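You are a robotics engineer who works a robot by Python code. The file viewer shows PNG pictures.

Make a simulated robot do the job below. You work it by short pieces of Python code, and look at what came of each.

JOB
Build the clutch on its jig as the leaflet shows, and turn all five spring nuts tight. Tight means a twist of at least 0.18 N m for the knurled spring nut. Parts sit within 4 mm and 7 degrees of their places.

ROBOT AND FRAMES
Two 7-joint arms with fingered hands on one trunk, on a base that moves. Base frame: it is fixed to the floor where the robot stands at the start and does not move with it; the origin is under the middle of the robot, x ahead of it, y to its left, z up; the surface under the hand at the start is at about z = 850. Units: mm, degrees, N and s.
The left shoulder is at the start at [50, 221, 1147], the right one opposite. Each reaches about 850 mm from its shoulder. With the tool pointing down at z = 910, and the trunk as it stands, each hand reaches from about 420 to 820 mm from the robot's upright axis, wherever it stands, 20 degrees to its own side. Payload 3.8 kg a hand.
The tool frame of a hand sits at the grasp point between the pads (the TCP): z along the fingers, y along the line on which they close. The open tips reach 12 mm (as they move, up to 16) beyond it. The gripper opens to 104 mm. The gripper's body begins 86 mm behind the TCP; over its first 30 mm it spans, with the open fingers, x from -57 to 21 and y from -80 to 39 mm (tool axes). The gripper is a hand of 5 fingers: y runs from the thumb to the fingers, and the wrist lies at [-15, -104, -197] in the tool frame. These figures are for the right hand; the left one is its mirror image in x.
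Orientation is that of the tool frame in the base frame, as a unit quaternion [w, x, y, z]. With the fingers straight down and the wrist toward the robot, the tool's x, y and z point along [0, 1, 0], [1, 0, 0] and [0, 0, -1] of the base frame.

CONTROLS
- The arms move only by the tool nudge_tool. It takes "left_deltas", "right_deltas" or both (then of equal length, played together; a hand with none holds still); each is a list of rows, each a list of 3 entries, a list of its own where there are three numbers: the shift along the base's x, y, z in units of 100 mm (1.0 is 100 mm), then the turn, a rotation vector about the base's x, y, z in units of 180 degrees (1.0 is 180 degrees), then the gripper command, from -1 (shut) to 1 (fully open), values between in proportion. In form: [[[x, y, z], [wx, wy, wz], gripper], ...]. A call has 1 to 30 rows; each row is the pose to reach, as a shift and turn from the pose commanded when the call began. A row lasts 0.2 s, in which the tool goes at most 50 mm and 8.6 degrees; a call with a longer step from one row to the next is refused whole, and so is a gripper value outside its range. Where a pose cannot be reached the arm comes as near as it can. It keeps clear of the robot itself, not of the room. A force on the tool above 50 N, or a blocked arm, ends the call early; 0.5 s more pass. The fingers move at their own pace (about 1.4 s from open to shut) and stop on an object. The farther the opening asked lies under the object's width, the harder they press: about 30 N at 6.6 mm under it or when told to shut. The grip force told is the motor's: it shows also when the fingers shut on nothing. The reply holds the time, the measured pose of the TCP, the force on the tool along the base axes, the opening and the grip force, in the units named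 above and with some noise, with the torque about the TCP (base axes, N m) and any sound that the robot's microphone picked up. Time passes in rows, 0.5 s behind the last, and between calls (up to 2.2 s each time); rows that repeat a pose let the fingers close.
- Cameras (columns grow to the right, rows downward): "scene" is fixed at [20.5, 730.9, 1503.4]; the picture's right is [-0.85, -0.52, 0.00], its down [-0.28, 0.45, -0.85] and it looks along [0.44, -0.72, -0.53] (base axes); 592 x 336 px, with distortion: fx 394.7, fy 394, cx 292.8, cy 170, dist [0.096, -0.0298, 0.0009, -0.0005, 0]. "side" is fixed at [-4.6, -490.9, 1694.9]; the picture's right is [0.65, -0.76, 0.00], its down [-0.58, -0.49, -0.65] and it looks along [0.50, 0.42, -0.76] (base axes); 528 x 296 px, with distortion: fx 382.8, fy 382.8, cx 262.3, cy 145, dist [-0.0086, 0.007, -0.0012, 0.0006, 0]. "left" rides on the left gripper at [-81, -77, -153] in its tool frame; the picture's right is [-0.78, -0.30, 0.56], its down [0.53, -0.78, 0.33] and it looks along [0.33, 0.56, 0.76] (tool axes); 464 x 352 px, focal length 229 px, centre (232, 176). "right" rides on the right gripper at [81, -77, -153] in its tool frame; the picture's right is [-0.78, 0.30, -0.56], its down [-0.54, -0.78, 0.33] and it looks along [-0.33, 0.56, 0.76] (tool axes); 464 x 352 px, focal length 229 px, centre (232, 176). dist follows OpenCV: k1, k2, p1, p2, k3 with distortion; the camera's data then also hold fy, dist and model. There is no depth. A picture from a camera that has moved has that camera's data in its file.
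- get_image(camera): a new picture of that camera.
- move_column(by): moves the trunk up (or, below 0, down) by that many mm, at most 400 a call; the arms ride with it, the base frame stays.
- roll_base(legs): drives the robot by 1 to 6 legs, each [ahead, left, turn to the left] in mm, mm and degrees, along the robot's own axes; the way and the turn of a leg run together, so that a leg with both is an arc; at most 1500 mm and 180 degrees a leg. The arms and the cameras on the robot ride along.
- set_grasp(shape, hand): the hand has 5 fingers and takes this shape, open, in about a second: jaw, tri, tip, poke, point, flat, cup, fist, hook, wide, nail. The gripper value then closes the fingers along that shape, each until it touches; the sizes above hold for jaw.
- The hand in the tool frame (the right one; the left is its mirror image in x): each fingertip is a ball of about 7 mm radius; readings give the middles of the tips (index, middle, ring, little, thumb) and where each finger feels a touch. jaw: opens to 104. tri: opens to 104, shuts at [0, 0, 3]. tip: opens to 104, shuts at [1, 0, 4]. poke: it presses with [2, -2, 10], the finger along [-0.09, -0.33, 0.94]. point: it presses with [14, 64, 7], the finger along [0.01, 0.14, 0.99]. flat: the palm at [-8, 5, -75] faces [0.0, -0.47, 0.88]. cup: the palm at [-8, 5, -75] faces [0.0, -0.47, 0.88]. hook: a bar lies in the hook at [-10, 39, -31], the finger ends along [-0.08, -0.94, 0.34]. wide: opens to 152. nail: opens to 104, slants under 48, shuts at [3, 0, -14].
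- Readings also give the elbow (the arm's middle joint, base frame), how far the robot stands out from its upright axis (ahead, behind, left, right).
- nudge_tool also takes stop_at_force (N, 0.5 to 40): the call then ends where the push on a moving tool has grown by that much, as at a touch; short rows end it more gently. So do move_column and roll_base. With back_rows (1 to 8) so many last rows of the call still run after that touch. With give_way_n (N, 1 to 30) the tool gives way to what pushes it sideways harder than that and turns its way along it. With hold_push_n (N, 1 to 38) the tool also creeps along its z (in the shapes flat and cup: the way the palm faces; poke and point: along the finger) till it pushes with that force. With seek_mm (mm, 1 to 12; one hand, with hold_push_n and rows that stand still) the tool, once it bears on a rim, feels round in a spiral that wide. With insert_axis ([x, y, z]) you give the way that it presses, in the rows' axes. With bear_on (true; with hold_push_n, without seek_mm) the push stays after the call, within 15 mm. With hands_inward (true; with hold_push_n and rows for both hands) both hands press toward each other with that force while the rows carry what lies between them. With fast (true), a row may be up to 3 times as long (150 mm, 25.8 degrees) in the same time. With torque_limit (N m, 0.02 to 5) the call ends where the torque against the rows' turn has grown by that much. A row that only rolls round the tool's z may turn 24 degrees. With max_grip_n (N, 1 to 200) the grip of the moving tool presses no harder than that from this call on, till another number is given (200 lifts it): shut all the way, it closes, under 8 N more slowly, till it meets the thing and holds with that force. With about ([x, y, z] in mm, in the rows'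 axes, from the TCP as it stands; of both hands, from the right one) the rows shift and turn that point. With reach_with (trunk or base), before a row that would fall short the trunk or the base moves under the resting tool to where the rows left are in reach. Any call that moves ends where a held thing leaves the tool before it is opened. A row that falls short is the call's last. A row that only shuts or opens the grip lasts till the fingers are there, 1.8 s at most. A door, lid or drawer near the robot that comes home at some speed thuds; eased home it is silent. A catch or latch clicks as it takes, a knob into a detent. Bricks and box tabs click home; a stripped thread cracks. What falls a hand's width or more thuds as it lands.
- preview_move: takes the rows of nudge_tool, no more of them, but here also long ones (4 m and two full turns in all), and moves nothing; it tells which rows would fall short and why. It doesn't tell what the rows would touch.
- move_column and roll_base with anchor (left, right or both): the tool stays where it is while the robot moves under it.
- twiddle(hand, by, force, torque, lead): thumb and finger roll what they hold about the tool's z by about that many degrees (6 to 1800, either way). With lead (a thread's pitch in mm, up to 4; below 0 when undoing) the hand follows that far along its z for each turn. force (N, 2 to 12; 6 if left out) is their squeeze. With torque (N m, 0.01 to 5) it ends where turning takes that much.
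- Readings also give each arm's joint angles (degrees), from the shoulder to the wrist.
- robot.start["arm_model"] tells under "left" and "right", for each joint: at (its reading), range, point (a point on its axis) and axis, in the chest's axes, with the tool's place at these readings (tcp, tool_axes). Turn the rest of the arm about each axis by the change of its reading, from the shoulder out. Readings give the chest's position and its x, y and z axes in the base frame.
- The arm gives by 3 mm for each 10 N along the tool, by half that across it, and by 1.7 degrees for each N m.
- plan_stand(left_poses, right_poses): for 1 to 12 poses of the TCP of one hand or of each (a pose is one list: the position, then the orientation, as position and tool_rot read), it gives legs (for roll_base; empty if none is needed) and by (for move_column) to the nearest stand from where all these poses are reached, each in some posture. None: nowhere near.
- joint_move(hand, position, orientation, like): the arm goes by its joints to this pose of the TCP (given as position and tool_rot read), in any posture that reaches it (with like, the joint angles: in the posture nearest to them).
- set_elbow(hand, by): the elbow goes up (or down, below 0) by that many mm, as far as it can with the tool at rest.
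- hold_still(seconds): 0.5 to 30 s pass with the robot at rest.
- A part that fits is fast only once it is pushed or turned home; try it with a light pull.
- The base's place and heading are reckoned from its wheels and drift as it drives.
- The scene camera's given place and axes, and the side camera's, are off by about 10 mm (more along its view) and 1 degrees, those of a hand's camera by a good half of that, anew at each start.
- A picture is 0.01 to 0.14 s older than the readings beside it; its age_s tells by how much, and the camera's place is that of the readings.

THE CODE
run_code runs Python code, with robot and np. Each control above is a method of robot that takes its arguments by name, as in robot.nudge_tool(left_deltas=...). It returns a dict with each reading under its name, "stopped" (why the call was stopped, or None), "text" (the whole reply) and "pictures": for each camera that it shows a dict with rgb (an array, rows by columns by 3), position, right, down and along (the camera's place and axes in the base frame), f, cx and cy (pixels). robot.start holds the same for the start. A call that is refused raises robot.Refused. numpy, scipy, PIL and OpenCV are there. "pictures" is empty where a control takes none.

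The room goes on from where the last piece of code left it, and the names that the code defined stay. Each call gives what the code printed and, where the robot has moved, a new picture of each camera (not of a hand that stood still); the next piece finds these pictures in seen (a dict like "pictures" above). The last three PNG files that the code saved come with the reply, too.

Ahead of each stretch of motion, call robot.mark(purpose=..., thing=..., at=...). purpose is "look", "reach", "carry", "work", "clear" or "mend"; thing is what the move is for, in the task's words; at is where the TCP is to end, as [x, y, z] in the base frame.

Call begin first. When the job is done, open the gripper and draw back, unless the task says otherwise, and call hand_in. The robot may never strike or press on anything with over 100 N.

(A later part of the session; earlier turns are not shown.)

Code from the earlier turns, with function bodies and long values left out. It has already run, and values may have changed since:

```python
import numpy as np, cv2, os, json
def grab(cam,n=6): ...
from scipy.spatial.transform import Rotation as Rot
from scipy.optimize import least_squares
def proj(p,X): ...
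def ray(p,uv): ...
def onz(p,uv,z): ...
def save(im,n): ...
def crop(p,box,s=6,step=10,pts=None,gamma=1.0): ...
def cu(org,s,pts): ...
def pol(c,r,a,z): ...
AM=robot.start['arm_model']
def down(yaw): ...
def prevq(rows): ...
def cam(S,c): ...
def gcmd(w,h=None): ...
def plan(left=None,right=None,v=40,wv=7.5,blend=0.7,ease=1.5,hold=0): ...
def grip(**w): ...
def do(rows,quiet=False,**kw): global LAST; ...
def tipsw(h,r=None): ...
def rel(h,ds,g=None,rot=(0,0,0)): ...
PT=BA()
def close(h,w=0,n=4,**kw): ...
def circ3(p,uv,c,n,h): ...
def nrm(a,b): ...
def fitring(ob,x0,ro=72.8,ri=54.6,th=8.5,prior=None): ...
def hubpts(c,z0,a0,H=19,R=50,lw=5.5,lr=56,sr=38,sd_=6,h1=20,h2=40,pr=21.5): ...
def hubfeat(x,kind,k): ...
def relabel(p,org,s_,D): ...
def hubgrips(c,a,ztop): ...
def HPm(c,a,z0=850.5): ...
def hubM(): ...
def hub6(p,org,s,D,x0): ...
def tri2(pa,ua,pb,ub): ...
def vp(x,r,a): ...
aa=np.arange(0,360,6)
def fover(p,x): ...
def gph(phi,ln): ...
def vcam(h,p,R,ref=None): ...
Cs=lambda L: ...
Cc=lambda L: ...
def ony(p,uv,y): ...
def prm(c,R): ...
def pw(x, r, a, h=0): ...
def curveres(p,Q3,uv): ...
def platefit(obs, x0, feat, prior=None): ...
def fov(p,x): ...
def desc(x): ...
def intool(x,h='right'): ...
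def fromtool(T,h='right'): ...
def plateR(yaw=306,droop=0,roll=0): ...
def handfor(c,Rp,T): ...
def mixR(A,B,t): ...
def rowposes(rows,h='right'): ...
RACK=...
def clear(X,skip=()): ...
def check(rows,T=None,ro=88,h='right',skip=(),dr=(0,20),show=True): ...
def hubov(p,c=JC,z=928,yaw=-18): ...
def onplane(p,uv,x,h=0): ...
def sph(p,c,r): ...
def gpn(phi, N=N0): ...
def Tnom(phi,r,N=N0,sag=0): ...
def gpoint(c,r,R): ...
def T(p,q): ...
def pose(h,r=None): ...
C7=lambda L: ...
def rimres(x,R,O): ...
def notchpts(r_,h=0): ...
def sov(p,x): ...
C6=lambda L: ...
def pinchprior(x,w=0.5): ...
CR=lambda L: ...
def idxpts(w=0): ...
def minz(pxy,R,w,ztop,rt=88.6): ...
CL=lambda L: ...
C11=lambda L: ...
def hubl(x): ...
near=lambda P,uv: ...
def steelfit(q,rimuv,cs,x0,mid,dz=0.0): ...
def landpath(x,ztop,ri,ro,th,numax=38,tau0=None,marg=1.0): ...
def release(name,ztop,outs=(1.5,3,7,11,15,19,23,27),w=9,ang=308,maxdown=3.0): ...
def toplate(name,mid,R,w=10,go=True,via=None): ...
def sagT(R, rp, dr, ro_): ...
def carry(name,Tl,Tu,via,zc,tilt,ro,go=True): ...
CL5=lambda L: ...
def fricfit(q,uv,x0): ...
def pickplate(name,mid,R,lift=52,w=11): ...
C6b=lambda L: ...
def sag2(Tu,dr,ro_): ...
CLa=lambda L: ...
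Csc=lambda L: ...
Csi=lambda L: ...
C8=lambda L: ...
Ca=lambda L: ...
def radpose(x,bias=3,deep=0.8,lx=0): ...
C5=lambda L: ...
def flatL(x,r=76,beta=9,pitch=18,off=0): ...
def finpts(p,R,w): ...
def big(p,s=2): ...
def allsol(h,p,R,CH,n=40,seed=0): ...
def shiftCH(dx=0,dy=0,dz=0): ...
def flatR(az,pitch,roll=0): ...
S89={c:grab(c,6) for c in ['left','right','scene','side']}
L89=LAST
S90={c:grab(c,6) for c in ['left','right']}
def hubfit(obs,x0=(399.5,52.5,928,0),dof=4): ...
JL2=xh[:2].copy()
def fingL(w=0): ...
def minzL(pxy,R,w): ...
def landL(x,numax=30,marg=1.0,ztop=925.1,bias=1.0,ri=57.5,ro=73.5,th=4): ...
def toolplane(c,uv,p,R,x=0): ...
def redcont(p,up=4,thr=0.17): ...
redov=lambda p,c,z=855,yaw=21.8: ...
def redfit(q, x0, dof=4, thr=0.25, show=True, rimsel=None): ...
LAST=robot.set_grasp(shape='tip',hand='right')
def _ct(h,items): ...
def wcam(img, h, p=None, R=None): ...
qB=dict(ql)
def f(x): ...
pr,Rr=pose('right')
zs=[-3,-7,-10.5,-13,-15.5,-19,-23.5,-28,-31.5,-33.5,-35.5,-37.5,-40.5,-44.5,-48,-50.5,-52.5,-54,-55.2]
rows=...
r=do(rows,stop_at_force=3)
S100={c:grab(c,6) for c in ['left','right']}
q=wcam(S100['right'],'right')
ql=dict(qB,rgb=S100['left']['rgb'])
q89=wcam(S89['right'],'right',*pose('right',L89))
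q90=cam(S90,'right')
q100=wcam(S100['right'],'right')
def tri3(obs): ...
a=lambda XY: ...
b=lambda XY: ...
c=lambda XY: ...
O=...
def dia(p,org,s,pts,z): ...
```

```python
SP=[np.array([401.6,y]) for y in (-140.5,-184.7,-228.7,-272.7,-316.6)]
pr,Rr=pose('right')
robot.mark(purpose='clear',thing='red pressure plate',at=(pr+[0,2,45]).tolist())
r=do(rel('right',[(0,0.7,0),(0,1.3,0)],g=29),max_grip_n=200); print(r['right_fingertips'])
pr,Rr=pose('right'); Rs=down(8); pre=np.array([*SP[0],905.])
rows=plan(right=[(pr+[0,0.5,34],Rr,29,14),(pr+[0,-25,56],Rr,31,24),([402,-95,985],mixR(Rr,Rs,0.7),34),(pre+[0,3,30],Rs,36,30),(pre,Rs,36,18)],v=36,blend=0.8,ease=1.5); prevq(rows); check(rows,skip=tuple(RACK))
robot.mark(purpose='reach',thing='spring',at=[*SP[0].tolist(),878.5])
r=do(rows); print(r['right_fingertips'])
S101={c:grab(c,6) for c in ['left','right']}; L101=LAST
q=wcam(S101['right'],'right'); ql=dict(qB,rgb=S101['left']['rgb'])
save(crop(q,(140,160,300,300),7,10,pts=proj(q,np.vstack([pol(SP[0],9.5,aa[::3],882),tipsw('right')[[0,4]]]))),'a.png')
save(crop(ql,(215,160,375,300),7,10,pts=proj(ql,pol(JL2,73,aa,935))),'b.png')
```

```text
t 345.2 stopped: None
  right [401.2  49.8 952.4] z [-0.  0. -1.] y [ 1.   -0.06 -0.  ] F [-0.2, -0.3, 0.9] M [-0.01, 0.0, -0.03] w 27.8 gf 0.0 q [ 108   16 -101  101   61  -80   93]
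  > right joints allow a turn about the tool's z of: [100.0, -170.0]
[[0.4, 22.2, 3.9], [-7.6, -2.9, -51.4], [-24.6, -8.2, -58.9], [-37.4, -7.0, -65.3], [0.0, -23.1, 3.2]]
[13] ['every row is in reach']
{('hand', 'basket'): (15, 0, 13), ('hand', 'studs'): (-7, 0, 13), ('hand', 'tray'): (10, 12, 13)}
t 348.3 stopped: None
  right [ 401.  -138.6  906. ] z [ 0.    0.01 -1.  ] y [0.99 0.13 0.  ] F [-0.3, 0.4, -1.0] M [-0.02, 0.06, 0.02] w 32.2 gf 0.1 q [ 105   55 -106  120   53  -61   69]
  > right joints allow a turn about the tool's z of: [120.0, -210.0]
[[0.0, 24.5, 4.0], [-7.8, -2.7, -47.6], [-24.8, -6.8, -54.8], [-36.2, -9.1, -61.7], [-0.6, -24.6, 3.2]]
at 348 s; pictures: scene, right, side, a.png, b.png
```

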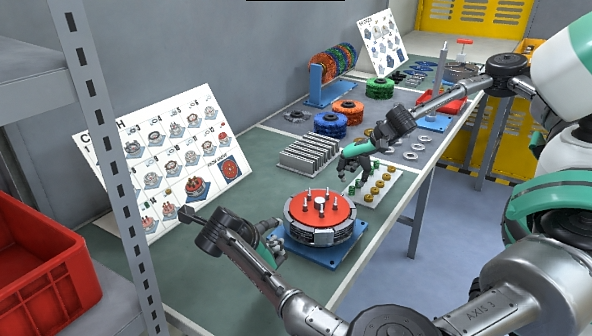

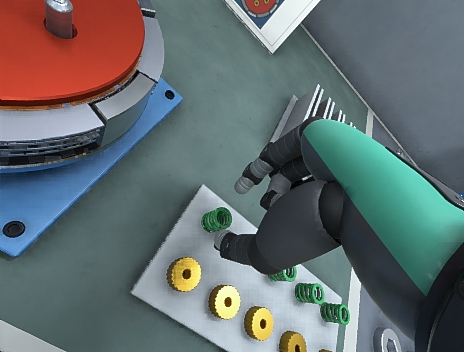

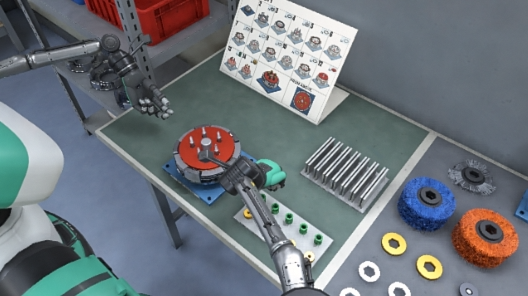

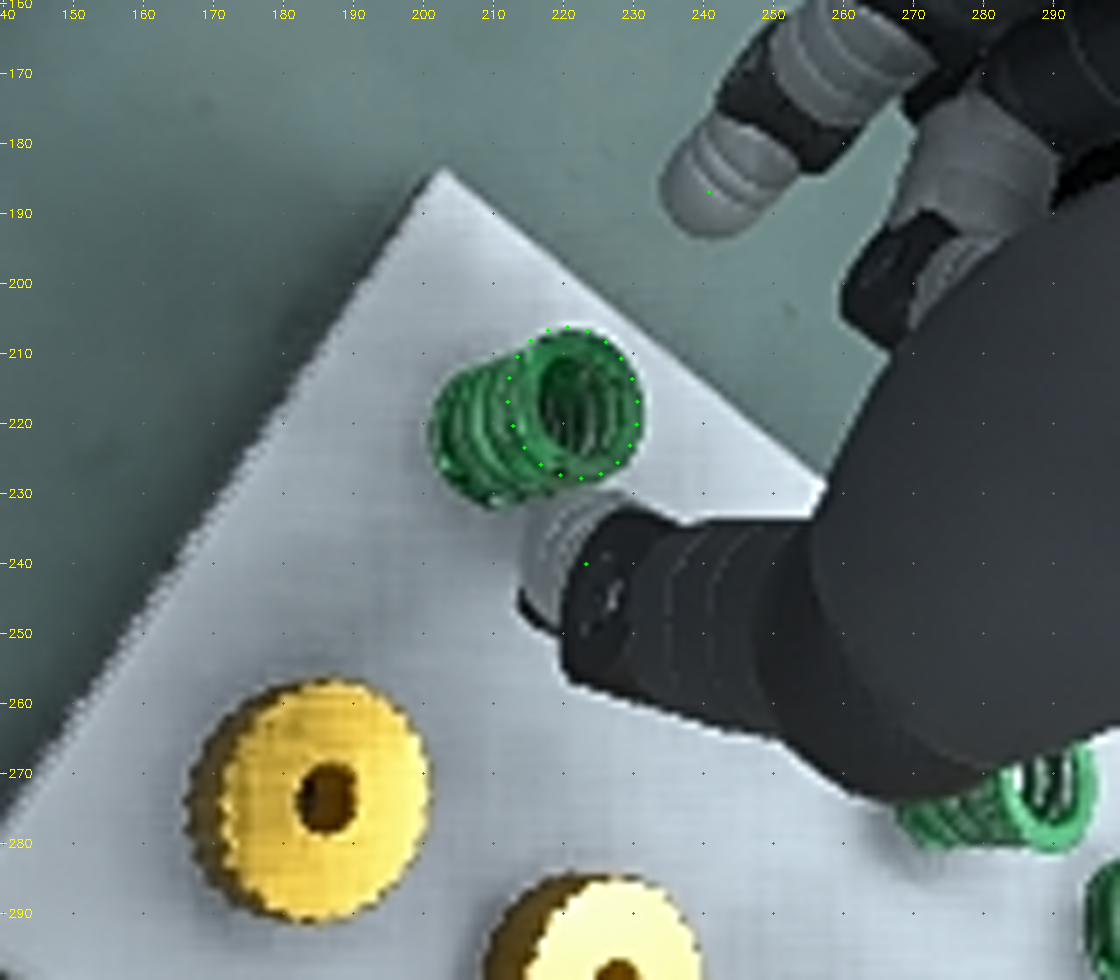

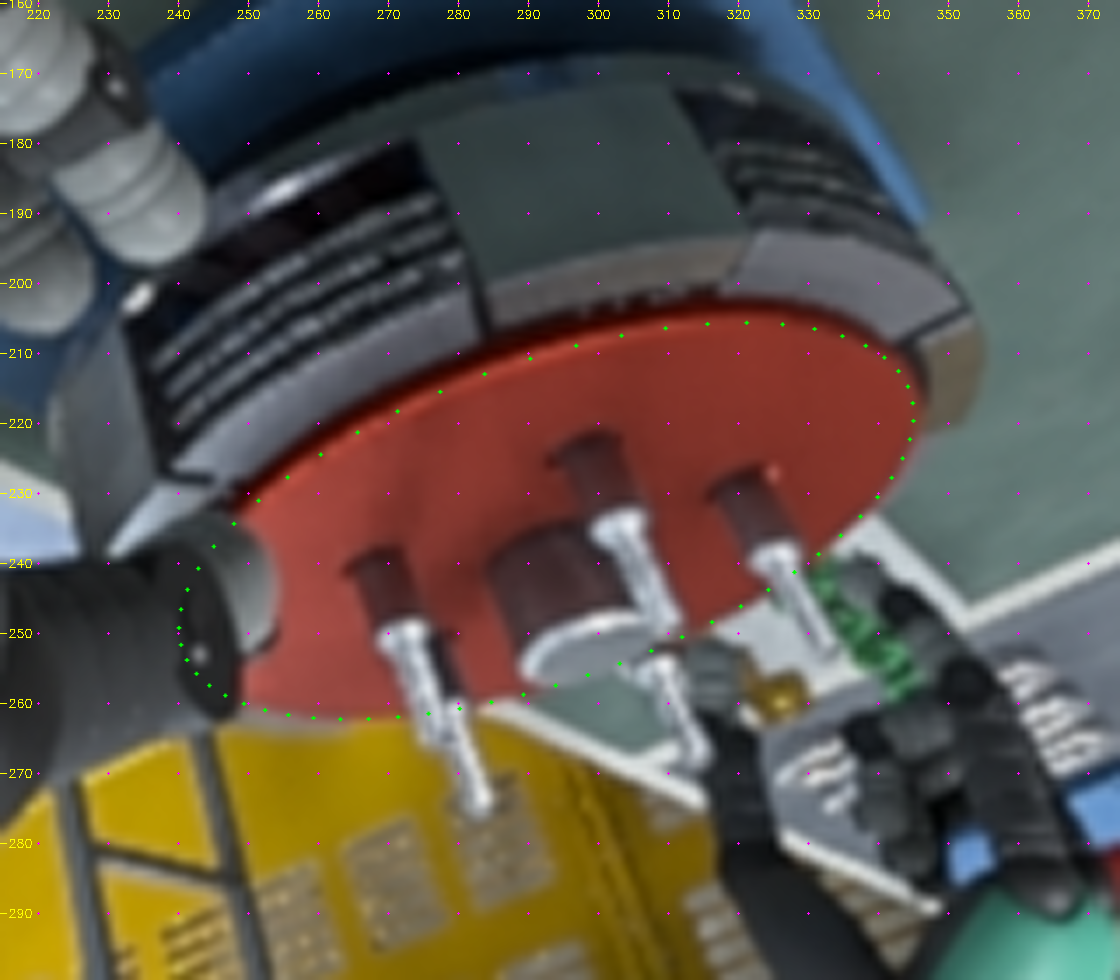

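```python
from scipy.ndimage import map_coordinates
from scipy.optimize import minimize
def samp(im,uv): return map_coordinates(im,[uv[:,1],uv[:,0]],order=1,mode='nearest')
A24=np.arange(0,360,10.)
def ringfit(q,c,z,span=5):
    f=q['rgb'].astype(float); g=np.clip(f[...,1]-f[...,0],0,None)*f[...,1]/200
    def sc(c):
        on=np.vstack([pol(c,r_,A24,z) for r_ in(7.1,7.9,8.7)]); off=np.vstack([pol(c,r_,A24,z) for r_ in(5.0,10.8)])
        return -(samp(g,proj(q,on)).mean()-samp(g,proj(q,off)).mean())
    G=[np.array(c[:2])+[i,j] for i in np.arange(-span,span+.1,1) for j in np.arange(-span,span+.1,1)]; c0=min(G,key=sc)
    s=minimize(sc,c0,method='Nelder-Mead',options=dict(xatol=.02,fatol=.01,initial_simplex=[c0,c0+[.6,0],c0+[0,.6]])); return s.x,round(-s.fun,1)
c,sc_=ringfit(q,SP[0],882); print(c,sc_)
print([ (np.round(ringfit(q,SP[i],882)[0],1).tolist()) for i in (3,4)])
pg=np.array([*(c-0.0*Rs[:2,0]),879.0]); pr,Rr=pose('right')
robot.mark(purpose='reach',thing='spring',at=pg.tolist())
rows=plan(right=[(pg+[0,0,12],Rs,32,11),(pg,Rs,29,7)],blend=0.5,ease=1.3); r=do(rows)
S102={'right':grab('right',4)}; q=wcam(S102['right'],'right'); pr,Rr=pose('right')
c2,sc_=ringfit(q,c,882); print(c2,sc_,'in tool',np.round(Rr.T@(np.r_[c2,882]-pr),1),r['right_fingertips'])
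save(crop(q,(190,160,290,260),10,10,pts=proj(q,np.vstack([pol(c2,9.5,aa[::3],882),pol(c2,9.5,aa[::3],859.5),tipsw('right')[[0,4]]]))),'a.png')
```

```text
[ 401.66 -141.28] 13.9
[[401.1, -273.9], [400.9, -318.0]]
t 349.7 stopped: None
  right [ 401.9 -141.2  879.4] z [-0.   -0.01 -1.  ] y [ 0.99  0.15 -0.  ] F [0.7, -0.3, 0.2] M [0.01, 0.02, -0.03] w 27.5 gf 0.1 q [ 102   54 -107  118   50  -59   69]
  > right joints allow a turn about the tool's z of: [120.0, -210.0]
[ 402.19 -140.8 ] 11.5 in tool [ 0.3  0.3 -2.6] [[-0.4, 22.0, 4.2], [-7.8, -2.7, -47.6], [-24.8, -6.8, -54.8], [-36.2, -9.1, -61.7], [-0.1, -23.2, 2.9]]
at 350 s; pictures: scene, right, side, a.png
```

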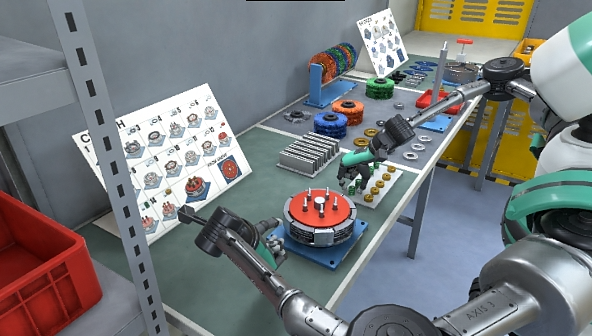

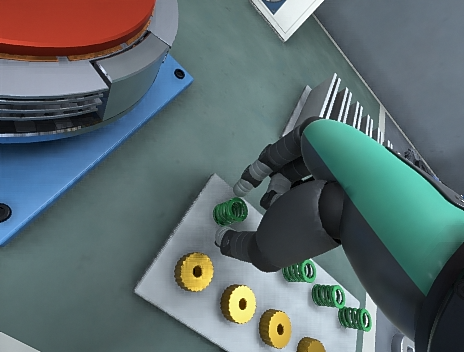

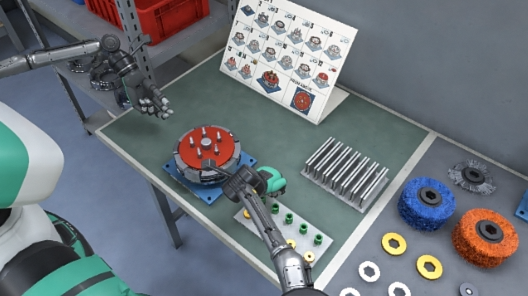

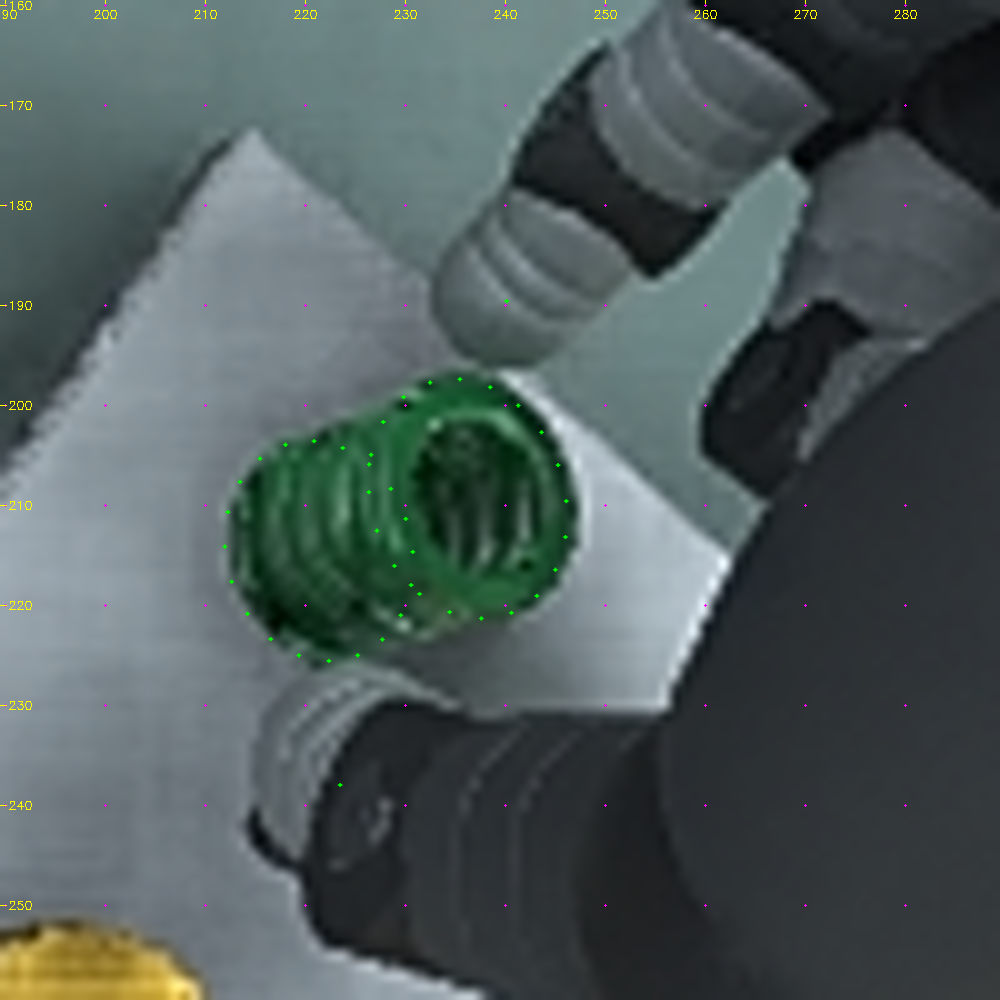

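```python
r=close('right',0,3,max_grip_n=6); print(r['right_fingertips'])
ok=10<r['right_width']<20
JS=np.array([400.3,50.4]); stud=lambda a,J=None:(JS if J is None else J)+37.7*np.array([np.cos(np.radians(a+0.2)),np.sin(np.radians(a+0.2))])
if ok:
    pr,Rr=pose('right'); Rd=down(30); ph=np.array([*stud(126),998.])
    rows=plan(right=[(pr+[0,0,22],Rr,0,12),(pr+[-2,25,100],mixR(Rr,Rd,0.25),0,32),([390,-20,1014],mixR(Rr,Rd,0.7),0,36),(ph+[1,-10,10],Rd,0,30),(ph,Rd,0,10)],v=36,blend=0.8,ease=1.8); prevq(rows); check(rows,skip=tuple(RACK))
    print([np.round(p).astype(int).tolist() for p,R in rowposes(rows)])
    robot.mark(purpose='carry',thing='spring',at=[*stud(126).tolist(),955])
    r=do(rows); print(r['right_fingertips'])
    S103={c:grab(c,6) for c in ['left','right']}; L103=LAST
    q=wcam(S103['right'],'right'); ql=dict(qB,rgb=S103['left']['rgb']); pr,Rr=pose('right')
    ST=lambda J,z: pol(J,37.7,54.2+72*np.arange(5),z)
    save(crop(q,(170,150,290,270),9,10,pts=proj(q,np.vstack([ST(JS,970.5),ST(JS,948.5)]))),'a.png')
    save(crop(ql,(245,210,345,320),10,10,pts=proj(ql,np.vstack([ST(JL2,970.5),[[*stud(126,JL2),z] for z in (978,990,1000)]]))),'b.png')
```

```text
t 351.4 stopped: None
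  right [ 402.  -141.2  879.5] z [-0.   -0.01 -1.  ] y [ 0.99  0.15 -0.  ] F [-0.3, -0.4, -0.1] M [0.0, 0.01, -0.01] w 12.1 gf 6.4 q [ 102   54 -107  118   50  -59   69]
  > left_mean force: [0.0, -0.03, 0.05]
  > right_mean force: [0.25, 0.02, -0.02]
  > right_touch: [[1.0, 8.1, 4.0], -, -, -, [-1.0, -11.6, 3.1]]
  > right joints allow a turn about the tool's z of: [120.0, -210.0]
[[0.4, 12.0, 4.3], [-7.7, -3.5, -54.5], [-24.0, -7.0, -63.5], [-35.9, -7.3, -69.3], [0.3, -16.6, 2.8]]
[14] ['every row is in reach']
{('hand', 'tray'): (-7, 0, 13), ('hand', 'bench'): (11, 0, 13), ('hand', 'studs'): (16, 13, 13)}
[[402, -141, 883], [402, -140, 894], [402, -137, 912], [401, -129, 937], [400, -117, 964], [398, -95, 984], [395, -66, 997], [391, -34, 1007], [388, -4, 1011], [385, 25, 1011], [381, 51, 1009], [379, 70, 1004], [378, 79, 1000], [378, 81, 998]]
t 353.5 stopped: stopped in row 9 (right hand): the held thing left the tool; the commanded pose is now the measured one
  right [394.9 -73.7 993.1] z [-0. -0. -1.] y [ 0.95  0.31 -0.  ] F [-0.4, 0.0, -1.4] M [0.01, 0.05, 0.01] w 0.0 gf 0.1 q [111  46 -98 117  68 -66  59]
  > right joints allow a turn about the tool's z of: [150.0, -200.0]
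  > heard: thud
  > stopped in row 9 (right hand): the held thing left the tool; the commanded pose is now the measured one
[[0.9, 4.6, 4.3], [-9.2, -3.6, -47.8], [-24.8, -6.6, -54.4], [-36.4, -8.6, -62.2], [0.5, -8.8, 2.5]]
at 355 s; pictures: scene, right, side, a.png, b.png
```

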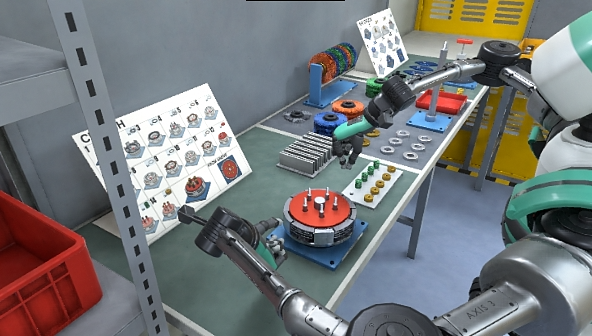

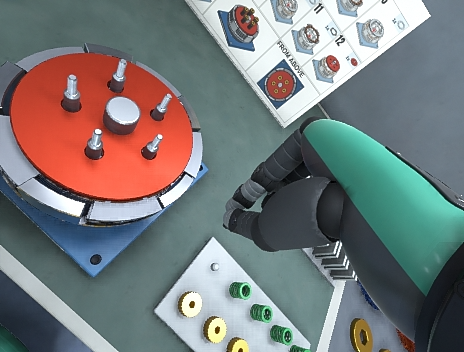

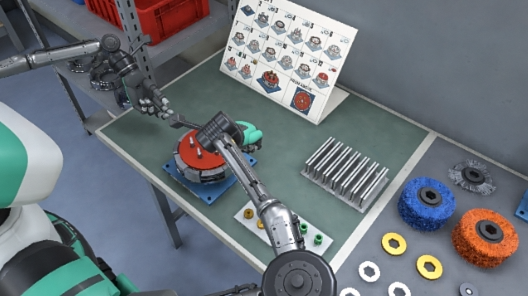

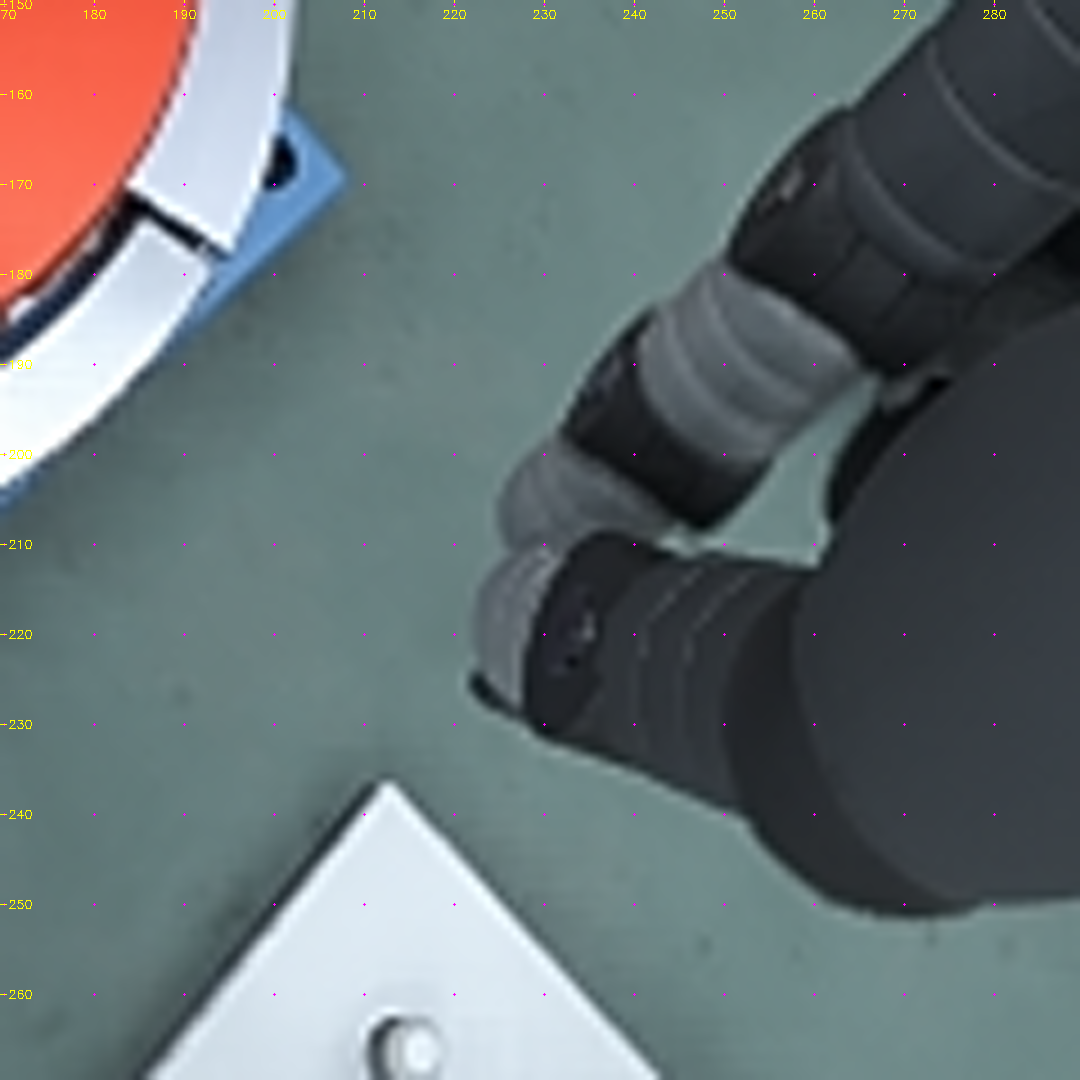

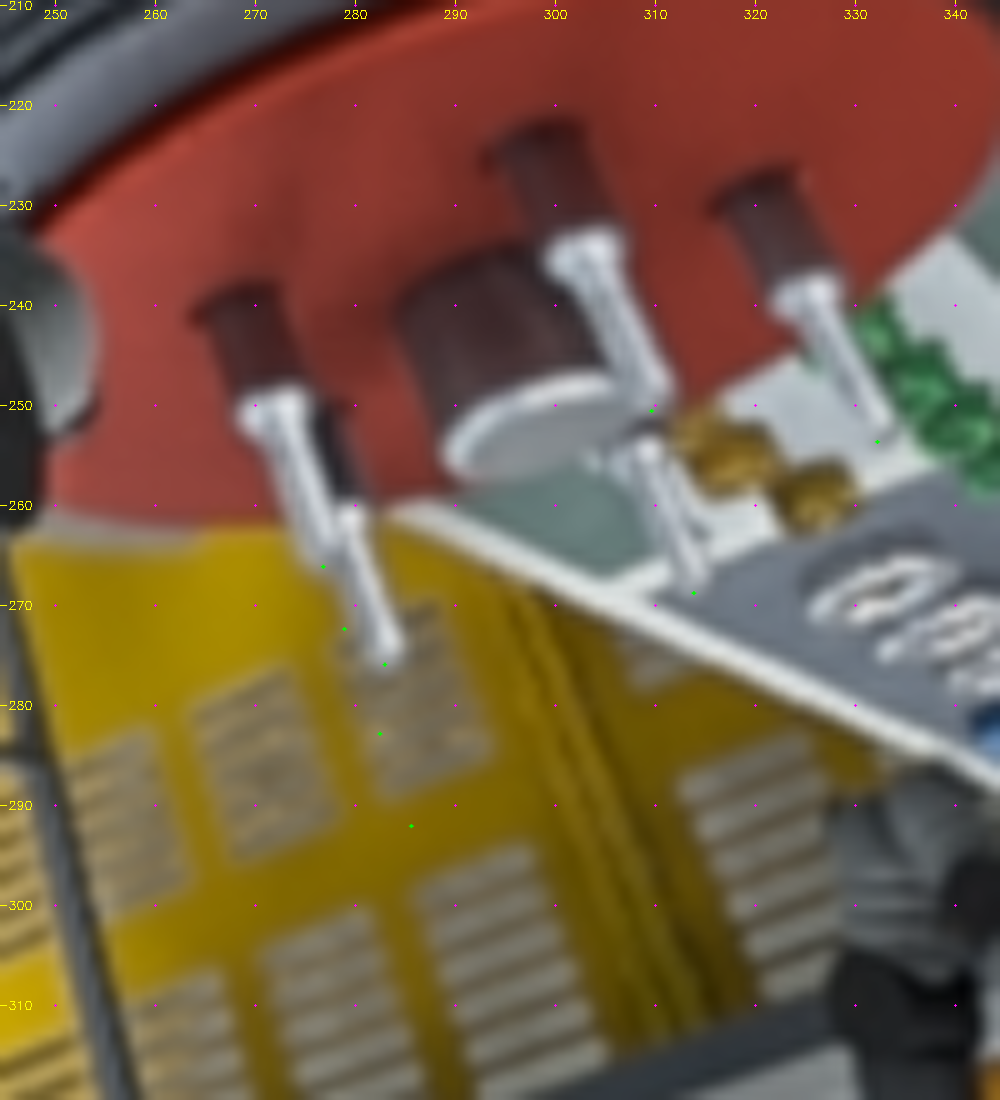

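```python
S103['scene']=grab('scene',10); S103['side']=grab('side',10)
def greens(p):
    f=p['rgb'].astype(float); m=((f[...,1]-f[...,0]>35)&(f[...,1]-f[...,2]>18)&(f[...,1]>1.6*f[...,0])&(f[...,2]<0.72*f[...,1])).astype(np.uint8)
    n,l,st,ce=cv2.connectedComponentsWithStats(m); return [(np.round(ce[i]).astype(int).tolist(),int(st[i,4])) for i in range(1,n) if st[i,4]>=4]
for c in S103: print(c,greens(S103[c]))
save(big(S103['scene'],3),'a.png'); save(big(S103['side'],3),'b.png'); save(np.hstack([big(S103['left']),big(S103['right'])]),'c.png')
```

```text
left [([339, 250], 74), ([450, 270], 123)]
right [([238, 288], 69), ([246, 291], 49), ([233, 293], 13), ([258, 312], 101), ([268, 314], 35), ([278, 333], 121), ([287, 336], 40), ([299, 349], 54)]
scene [([339, 57], 54), ([373, 87], 123), ([374, 166], 4), ([370, 169], 10), ([362, 179], 4), ([357, 183], 9)]
side [([303, 226], 16), ([303, 231], 7), ([318, 237], 16), ([317, 242], 10)]
at 356 s; pictures: a.png, b.png, c.png
```

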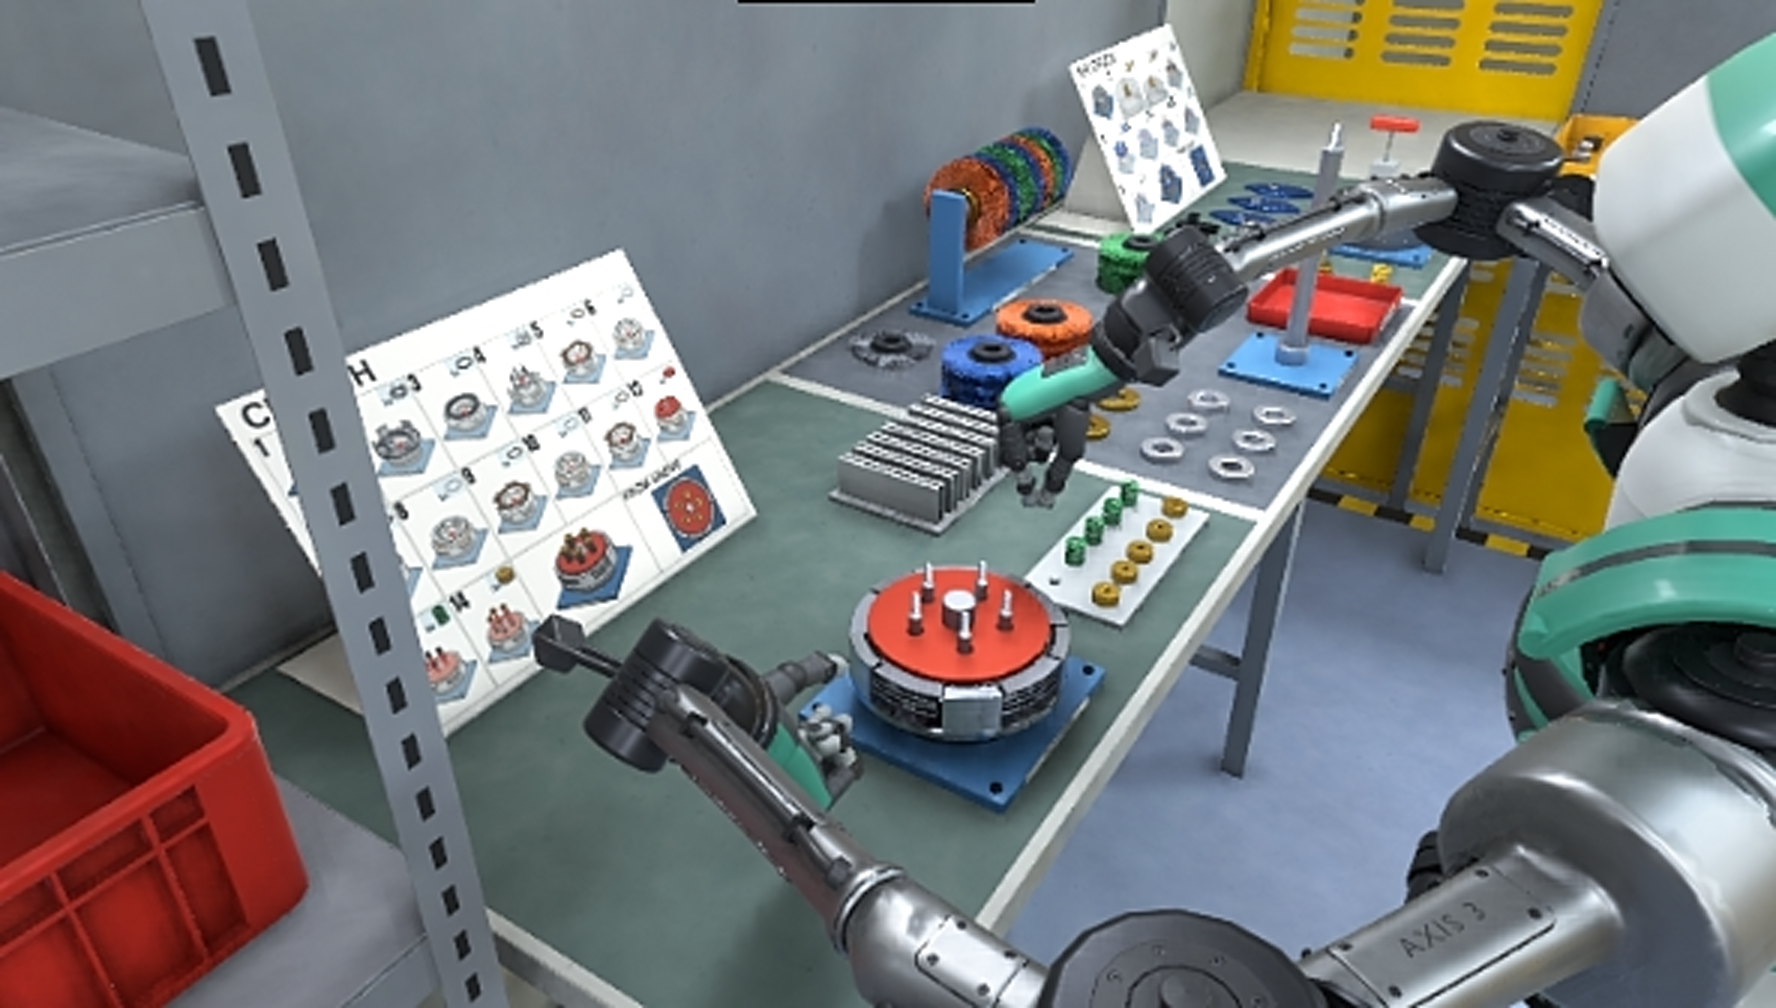

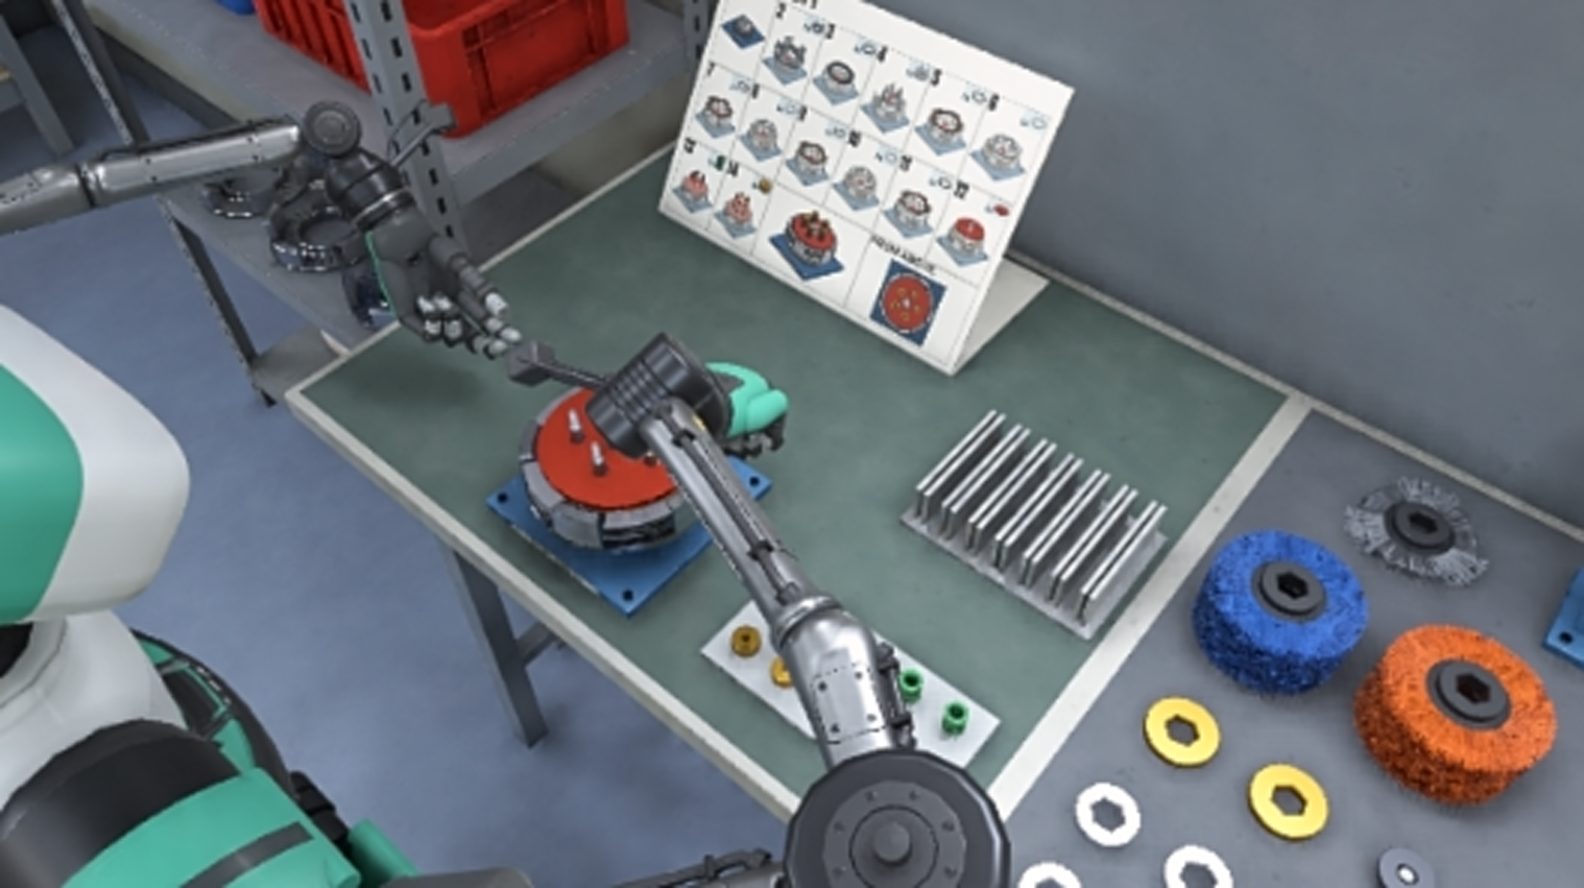

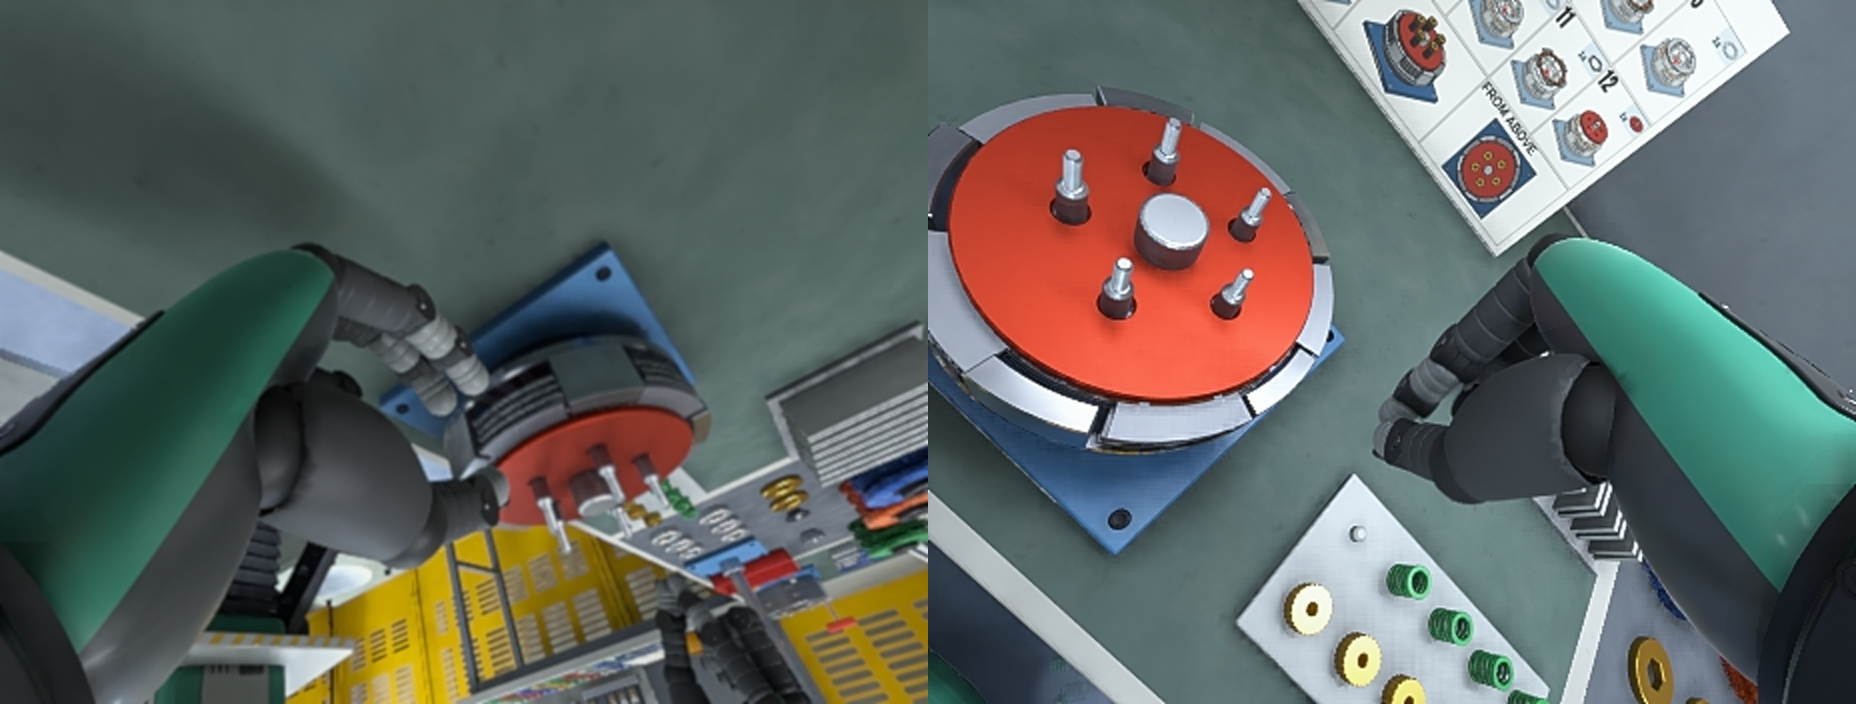

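```python
st=S103['right']['stack']; print(len(st))
ims=[crop(np.clip(s_,0,255).astype(np.uint8),(0,270,120,352),4,20,gamma=0.6) for s_ in st]
save(np.vstack([np.hstack(ims[:3]),np.hstack(ims[3:6])]),'a.png')
N={c:grab(c,3) for c in ['right','scene','side','left']}
save(crop(N['right'],(0,250,140,352),8,20,gamma=0.6),'b.png')
save(crop(r['pictures']['right'],(0,250,140,352),8,20,gamma=0.6) if 'right' in r.get('pictures',{}) else np.zeros((10,10,3),np.uint8),'c.png'); print(list(r['pictures']))
```

```text
6
[]
at 356 s; pictures: a.png, b.png, c.png
```

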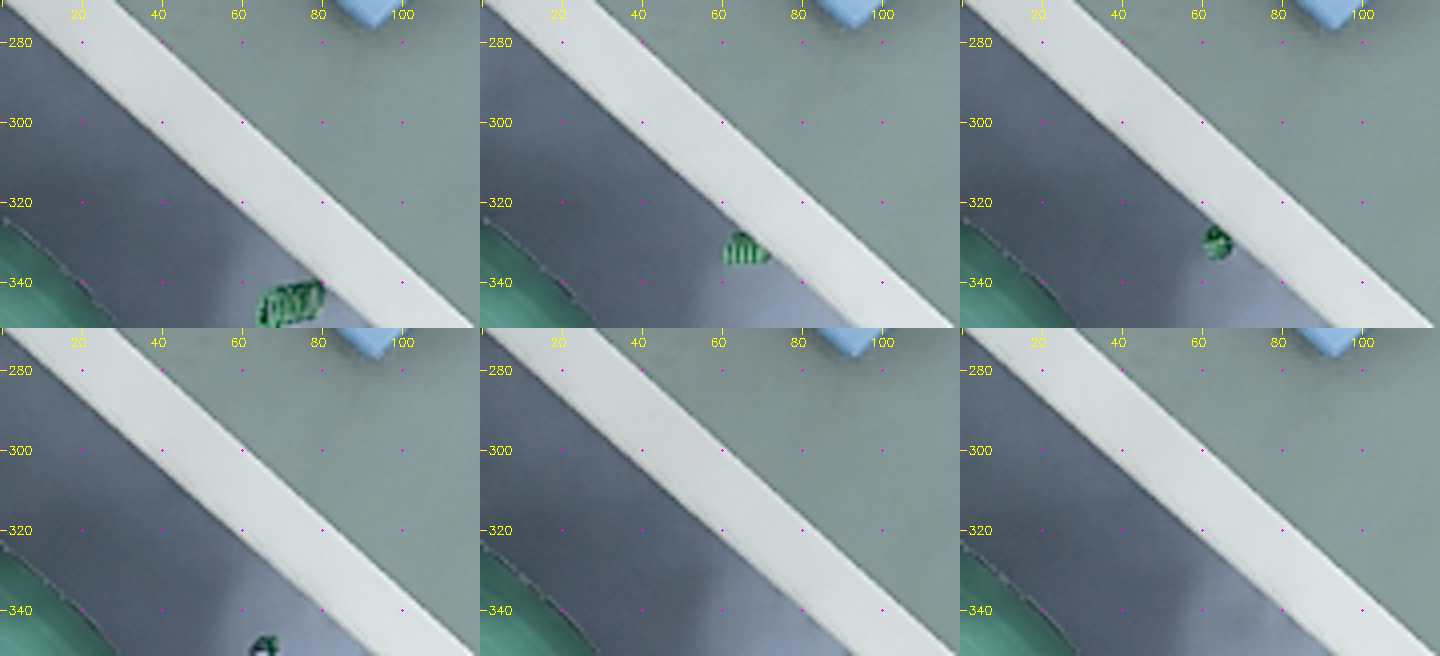

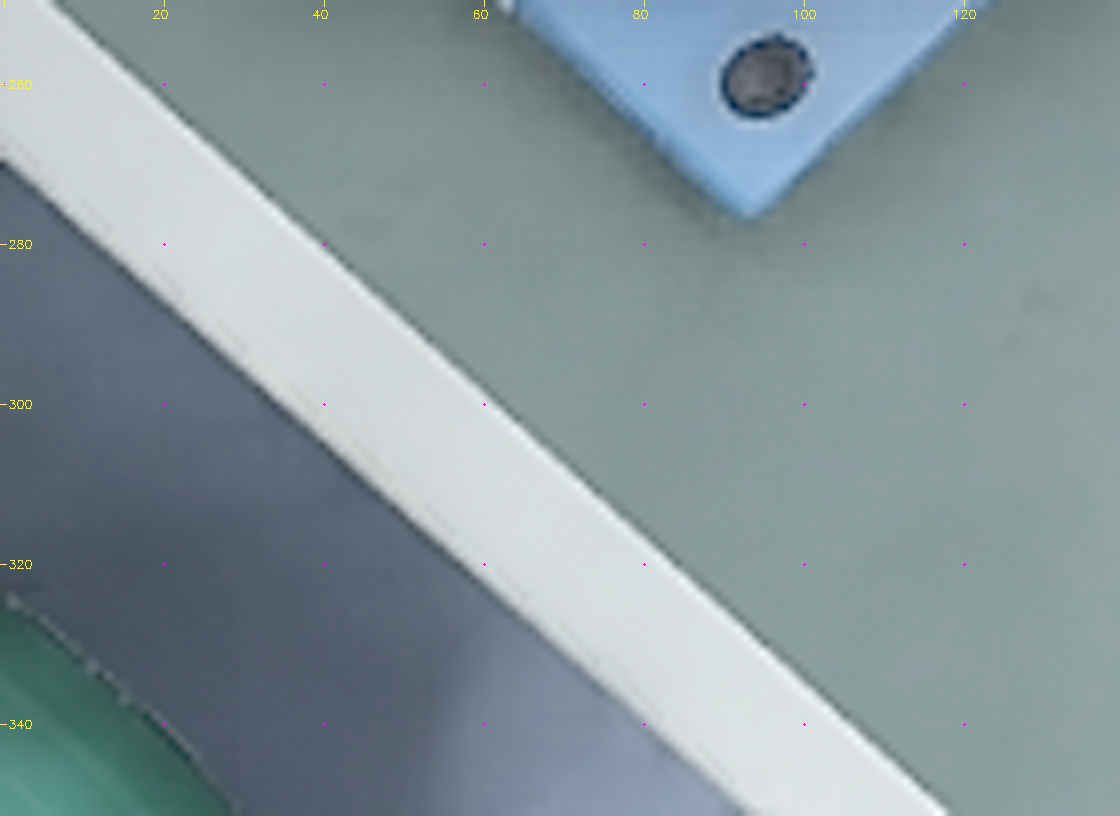

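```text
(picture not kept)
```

```python
q=wcam(S103['right'],'right'); print(q['position'])
for uv,zs in (((72,346),(800,750,700)),((66,332),(500,400)),((63.5,330),(200,100,10)),((66,347),(100,50,10))):
    print(uv,[np.round(onz(q,np.array([uv],float),z)[0]).tolist() for z in zs])
print(LAST['stands out'],LAST['robot x, y, heading'],LAST['trunk travel left (down, up)'],LAST['chest position'])
for h in('right',): 
    print({k:np.round(v,0).tolist() for k,v in AM[h].items() if k in('point','tcp')})
qd=cam(N,'side'); qs=cam(N,'scene')
G=np.array([[x,y,0] for x in range(0,601,100) for y in range(-400,301,100)],float)
save(crop(qd,(60,140,290,296),6,20,pts=proj(qd,G),gamma=0.8),'a.png')
save(crop(qs,(330,150,560,336),6,20,pts=proj(qs,G),gamma=0.8),'b.png')
def qt(R): x=Rot.from_matrix(R).as_quat(); return [x[3],x[0],x[1],x[2]]
for z in (12,50,100,150,200,300):
    try: print(z,robot.plan_stand(right_poses=[[240,-100,z]+qt(down(0))])['text'][:300])
    except Exception as e: print(z,'refused',e)
```

```text
[ 296.84  -24.41 1140.55]
(72, 346) [[252.0, -89.0, 800.0], [246.0, -98.0, 750.0], [239.0, -108.0, 700.0]]
(66, 332) [[223.0, -117.0, 500.0], [211.0, -131.0, 400.0]]
(63.5, 330) [[188.0, -150.0, 200.0], [176.0, -164.0, 100.0], [166.0, -176.0, 10.0]]
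(66, 347) [[150.0, -209.0, 100.0], [143.0, -217.0, 50.0], [138.0, -225.0, 10.0]]
[549.0, 355.0, 540.0, 479.0] [-104.4, 2.1, -0.4] [-231.0, 225.0] [-98.7, -2.0, 1158.5]
{'point': [[40.0, -152.0, 0.0], [40.0, -221.0, 0.0], [38.0, -302.0, 33.0], [58.0, -487.0, 123.0], [152.0, -459.0, 171.0], [334.0, -349.0, 239.0], [373.0, -349.0, 200.0]], 'tcp': [465.0, -334.0, 58.0]}
12 legs: None
by: None
50 legs: None
by: None
100 legs: None
by: None
150 legs: [[0.0, 75.0, 0.0]]
by: -200.0
200 legs: [[0.0, 0.0, 15.0]]
by: -200.0
300 legs: []
by: -200.0
at 356 s; pictures: scene, side, a.png, b.png
```

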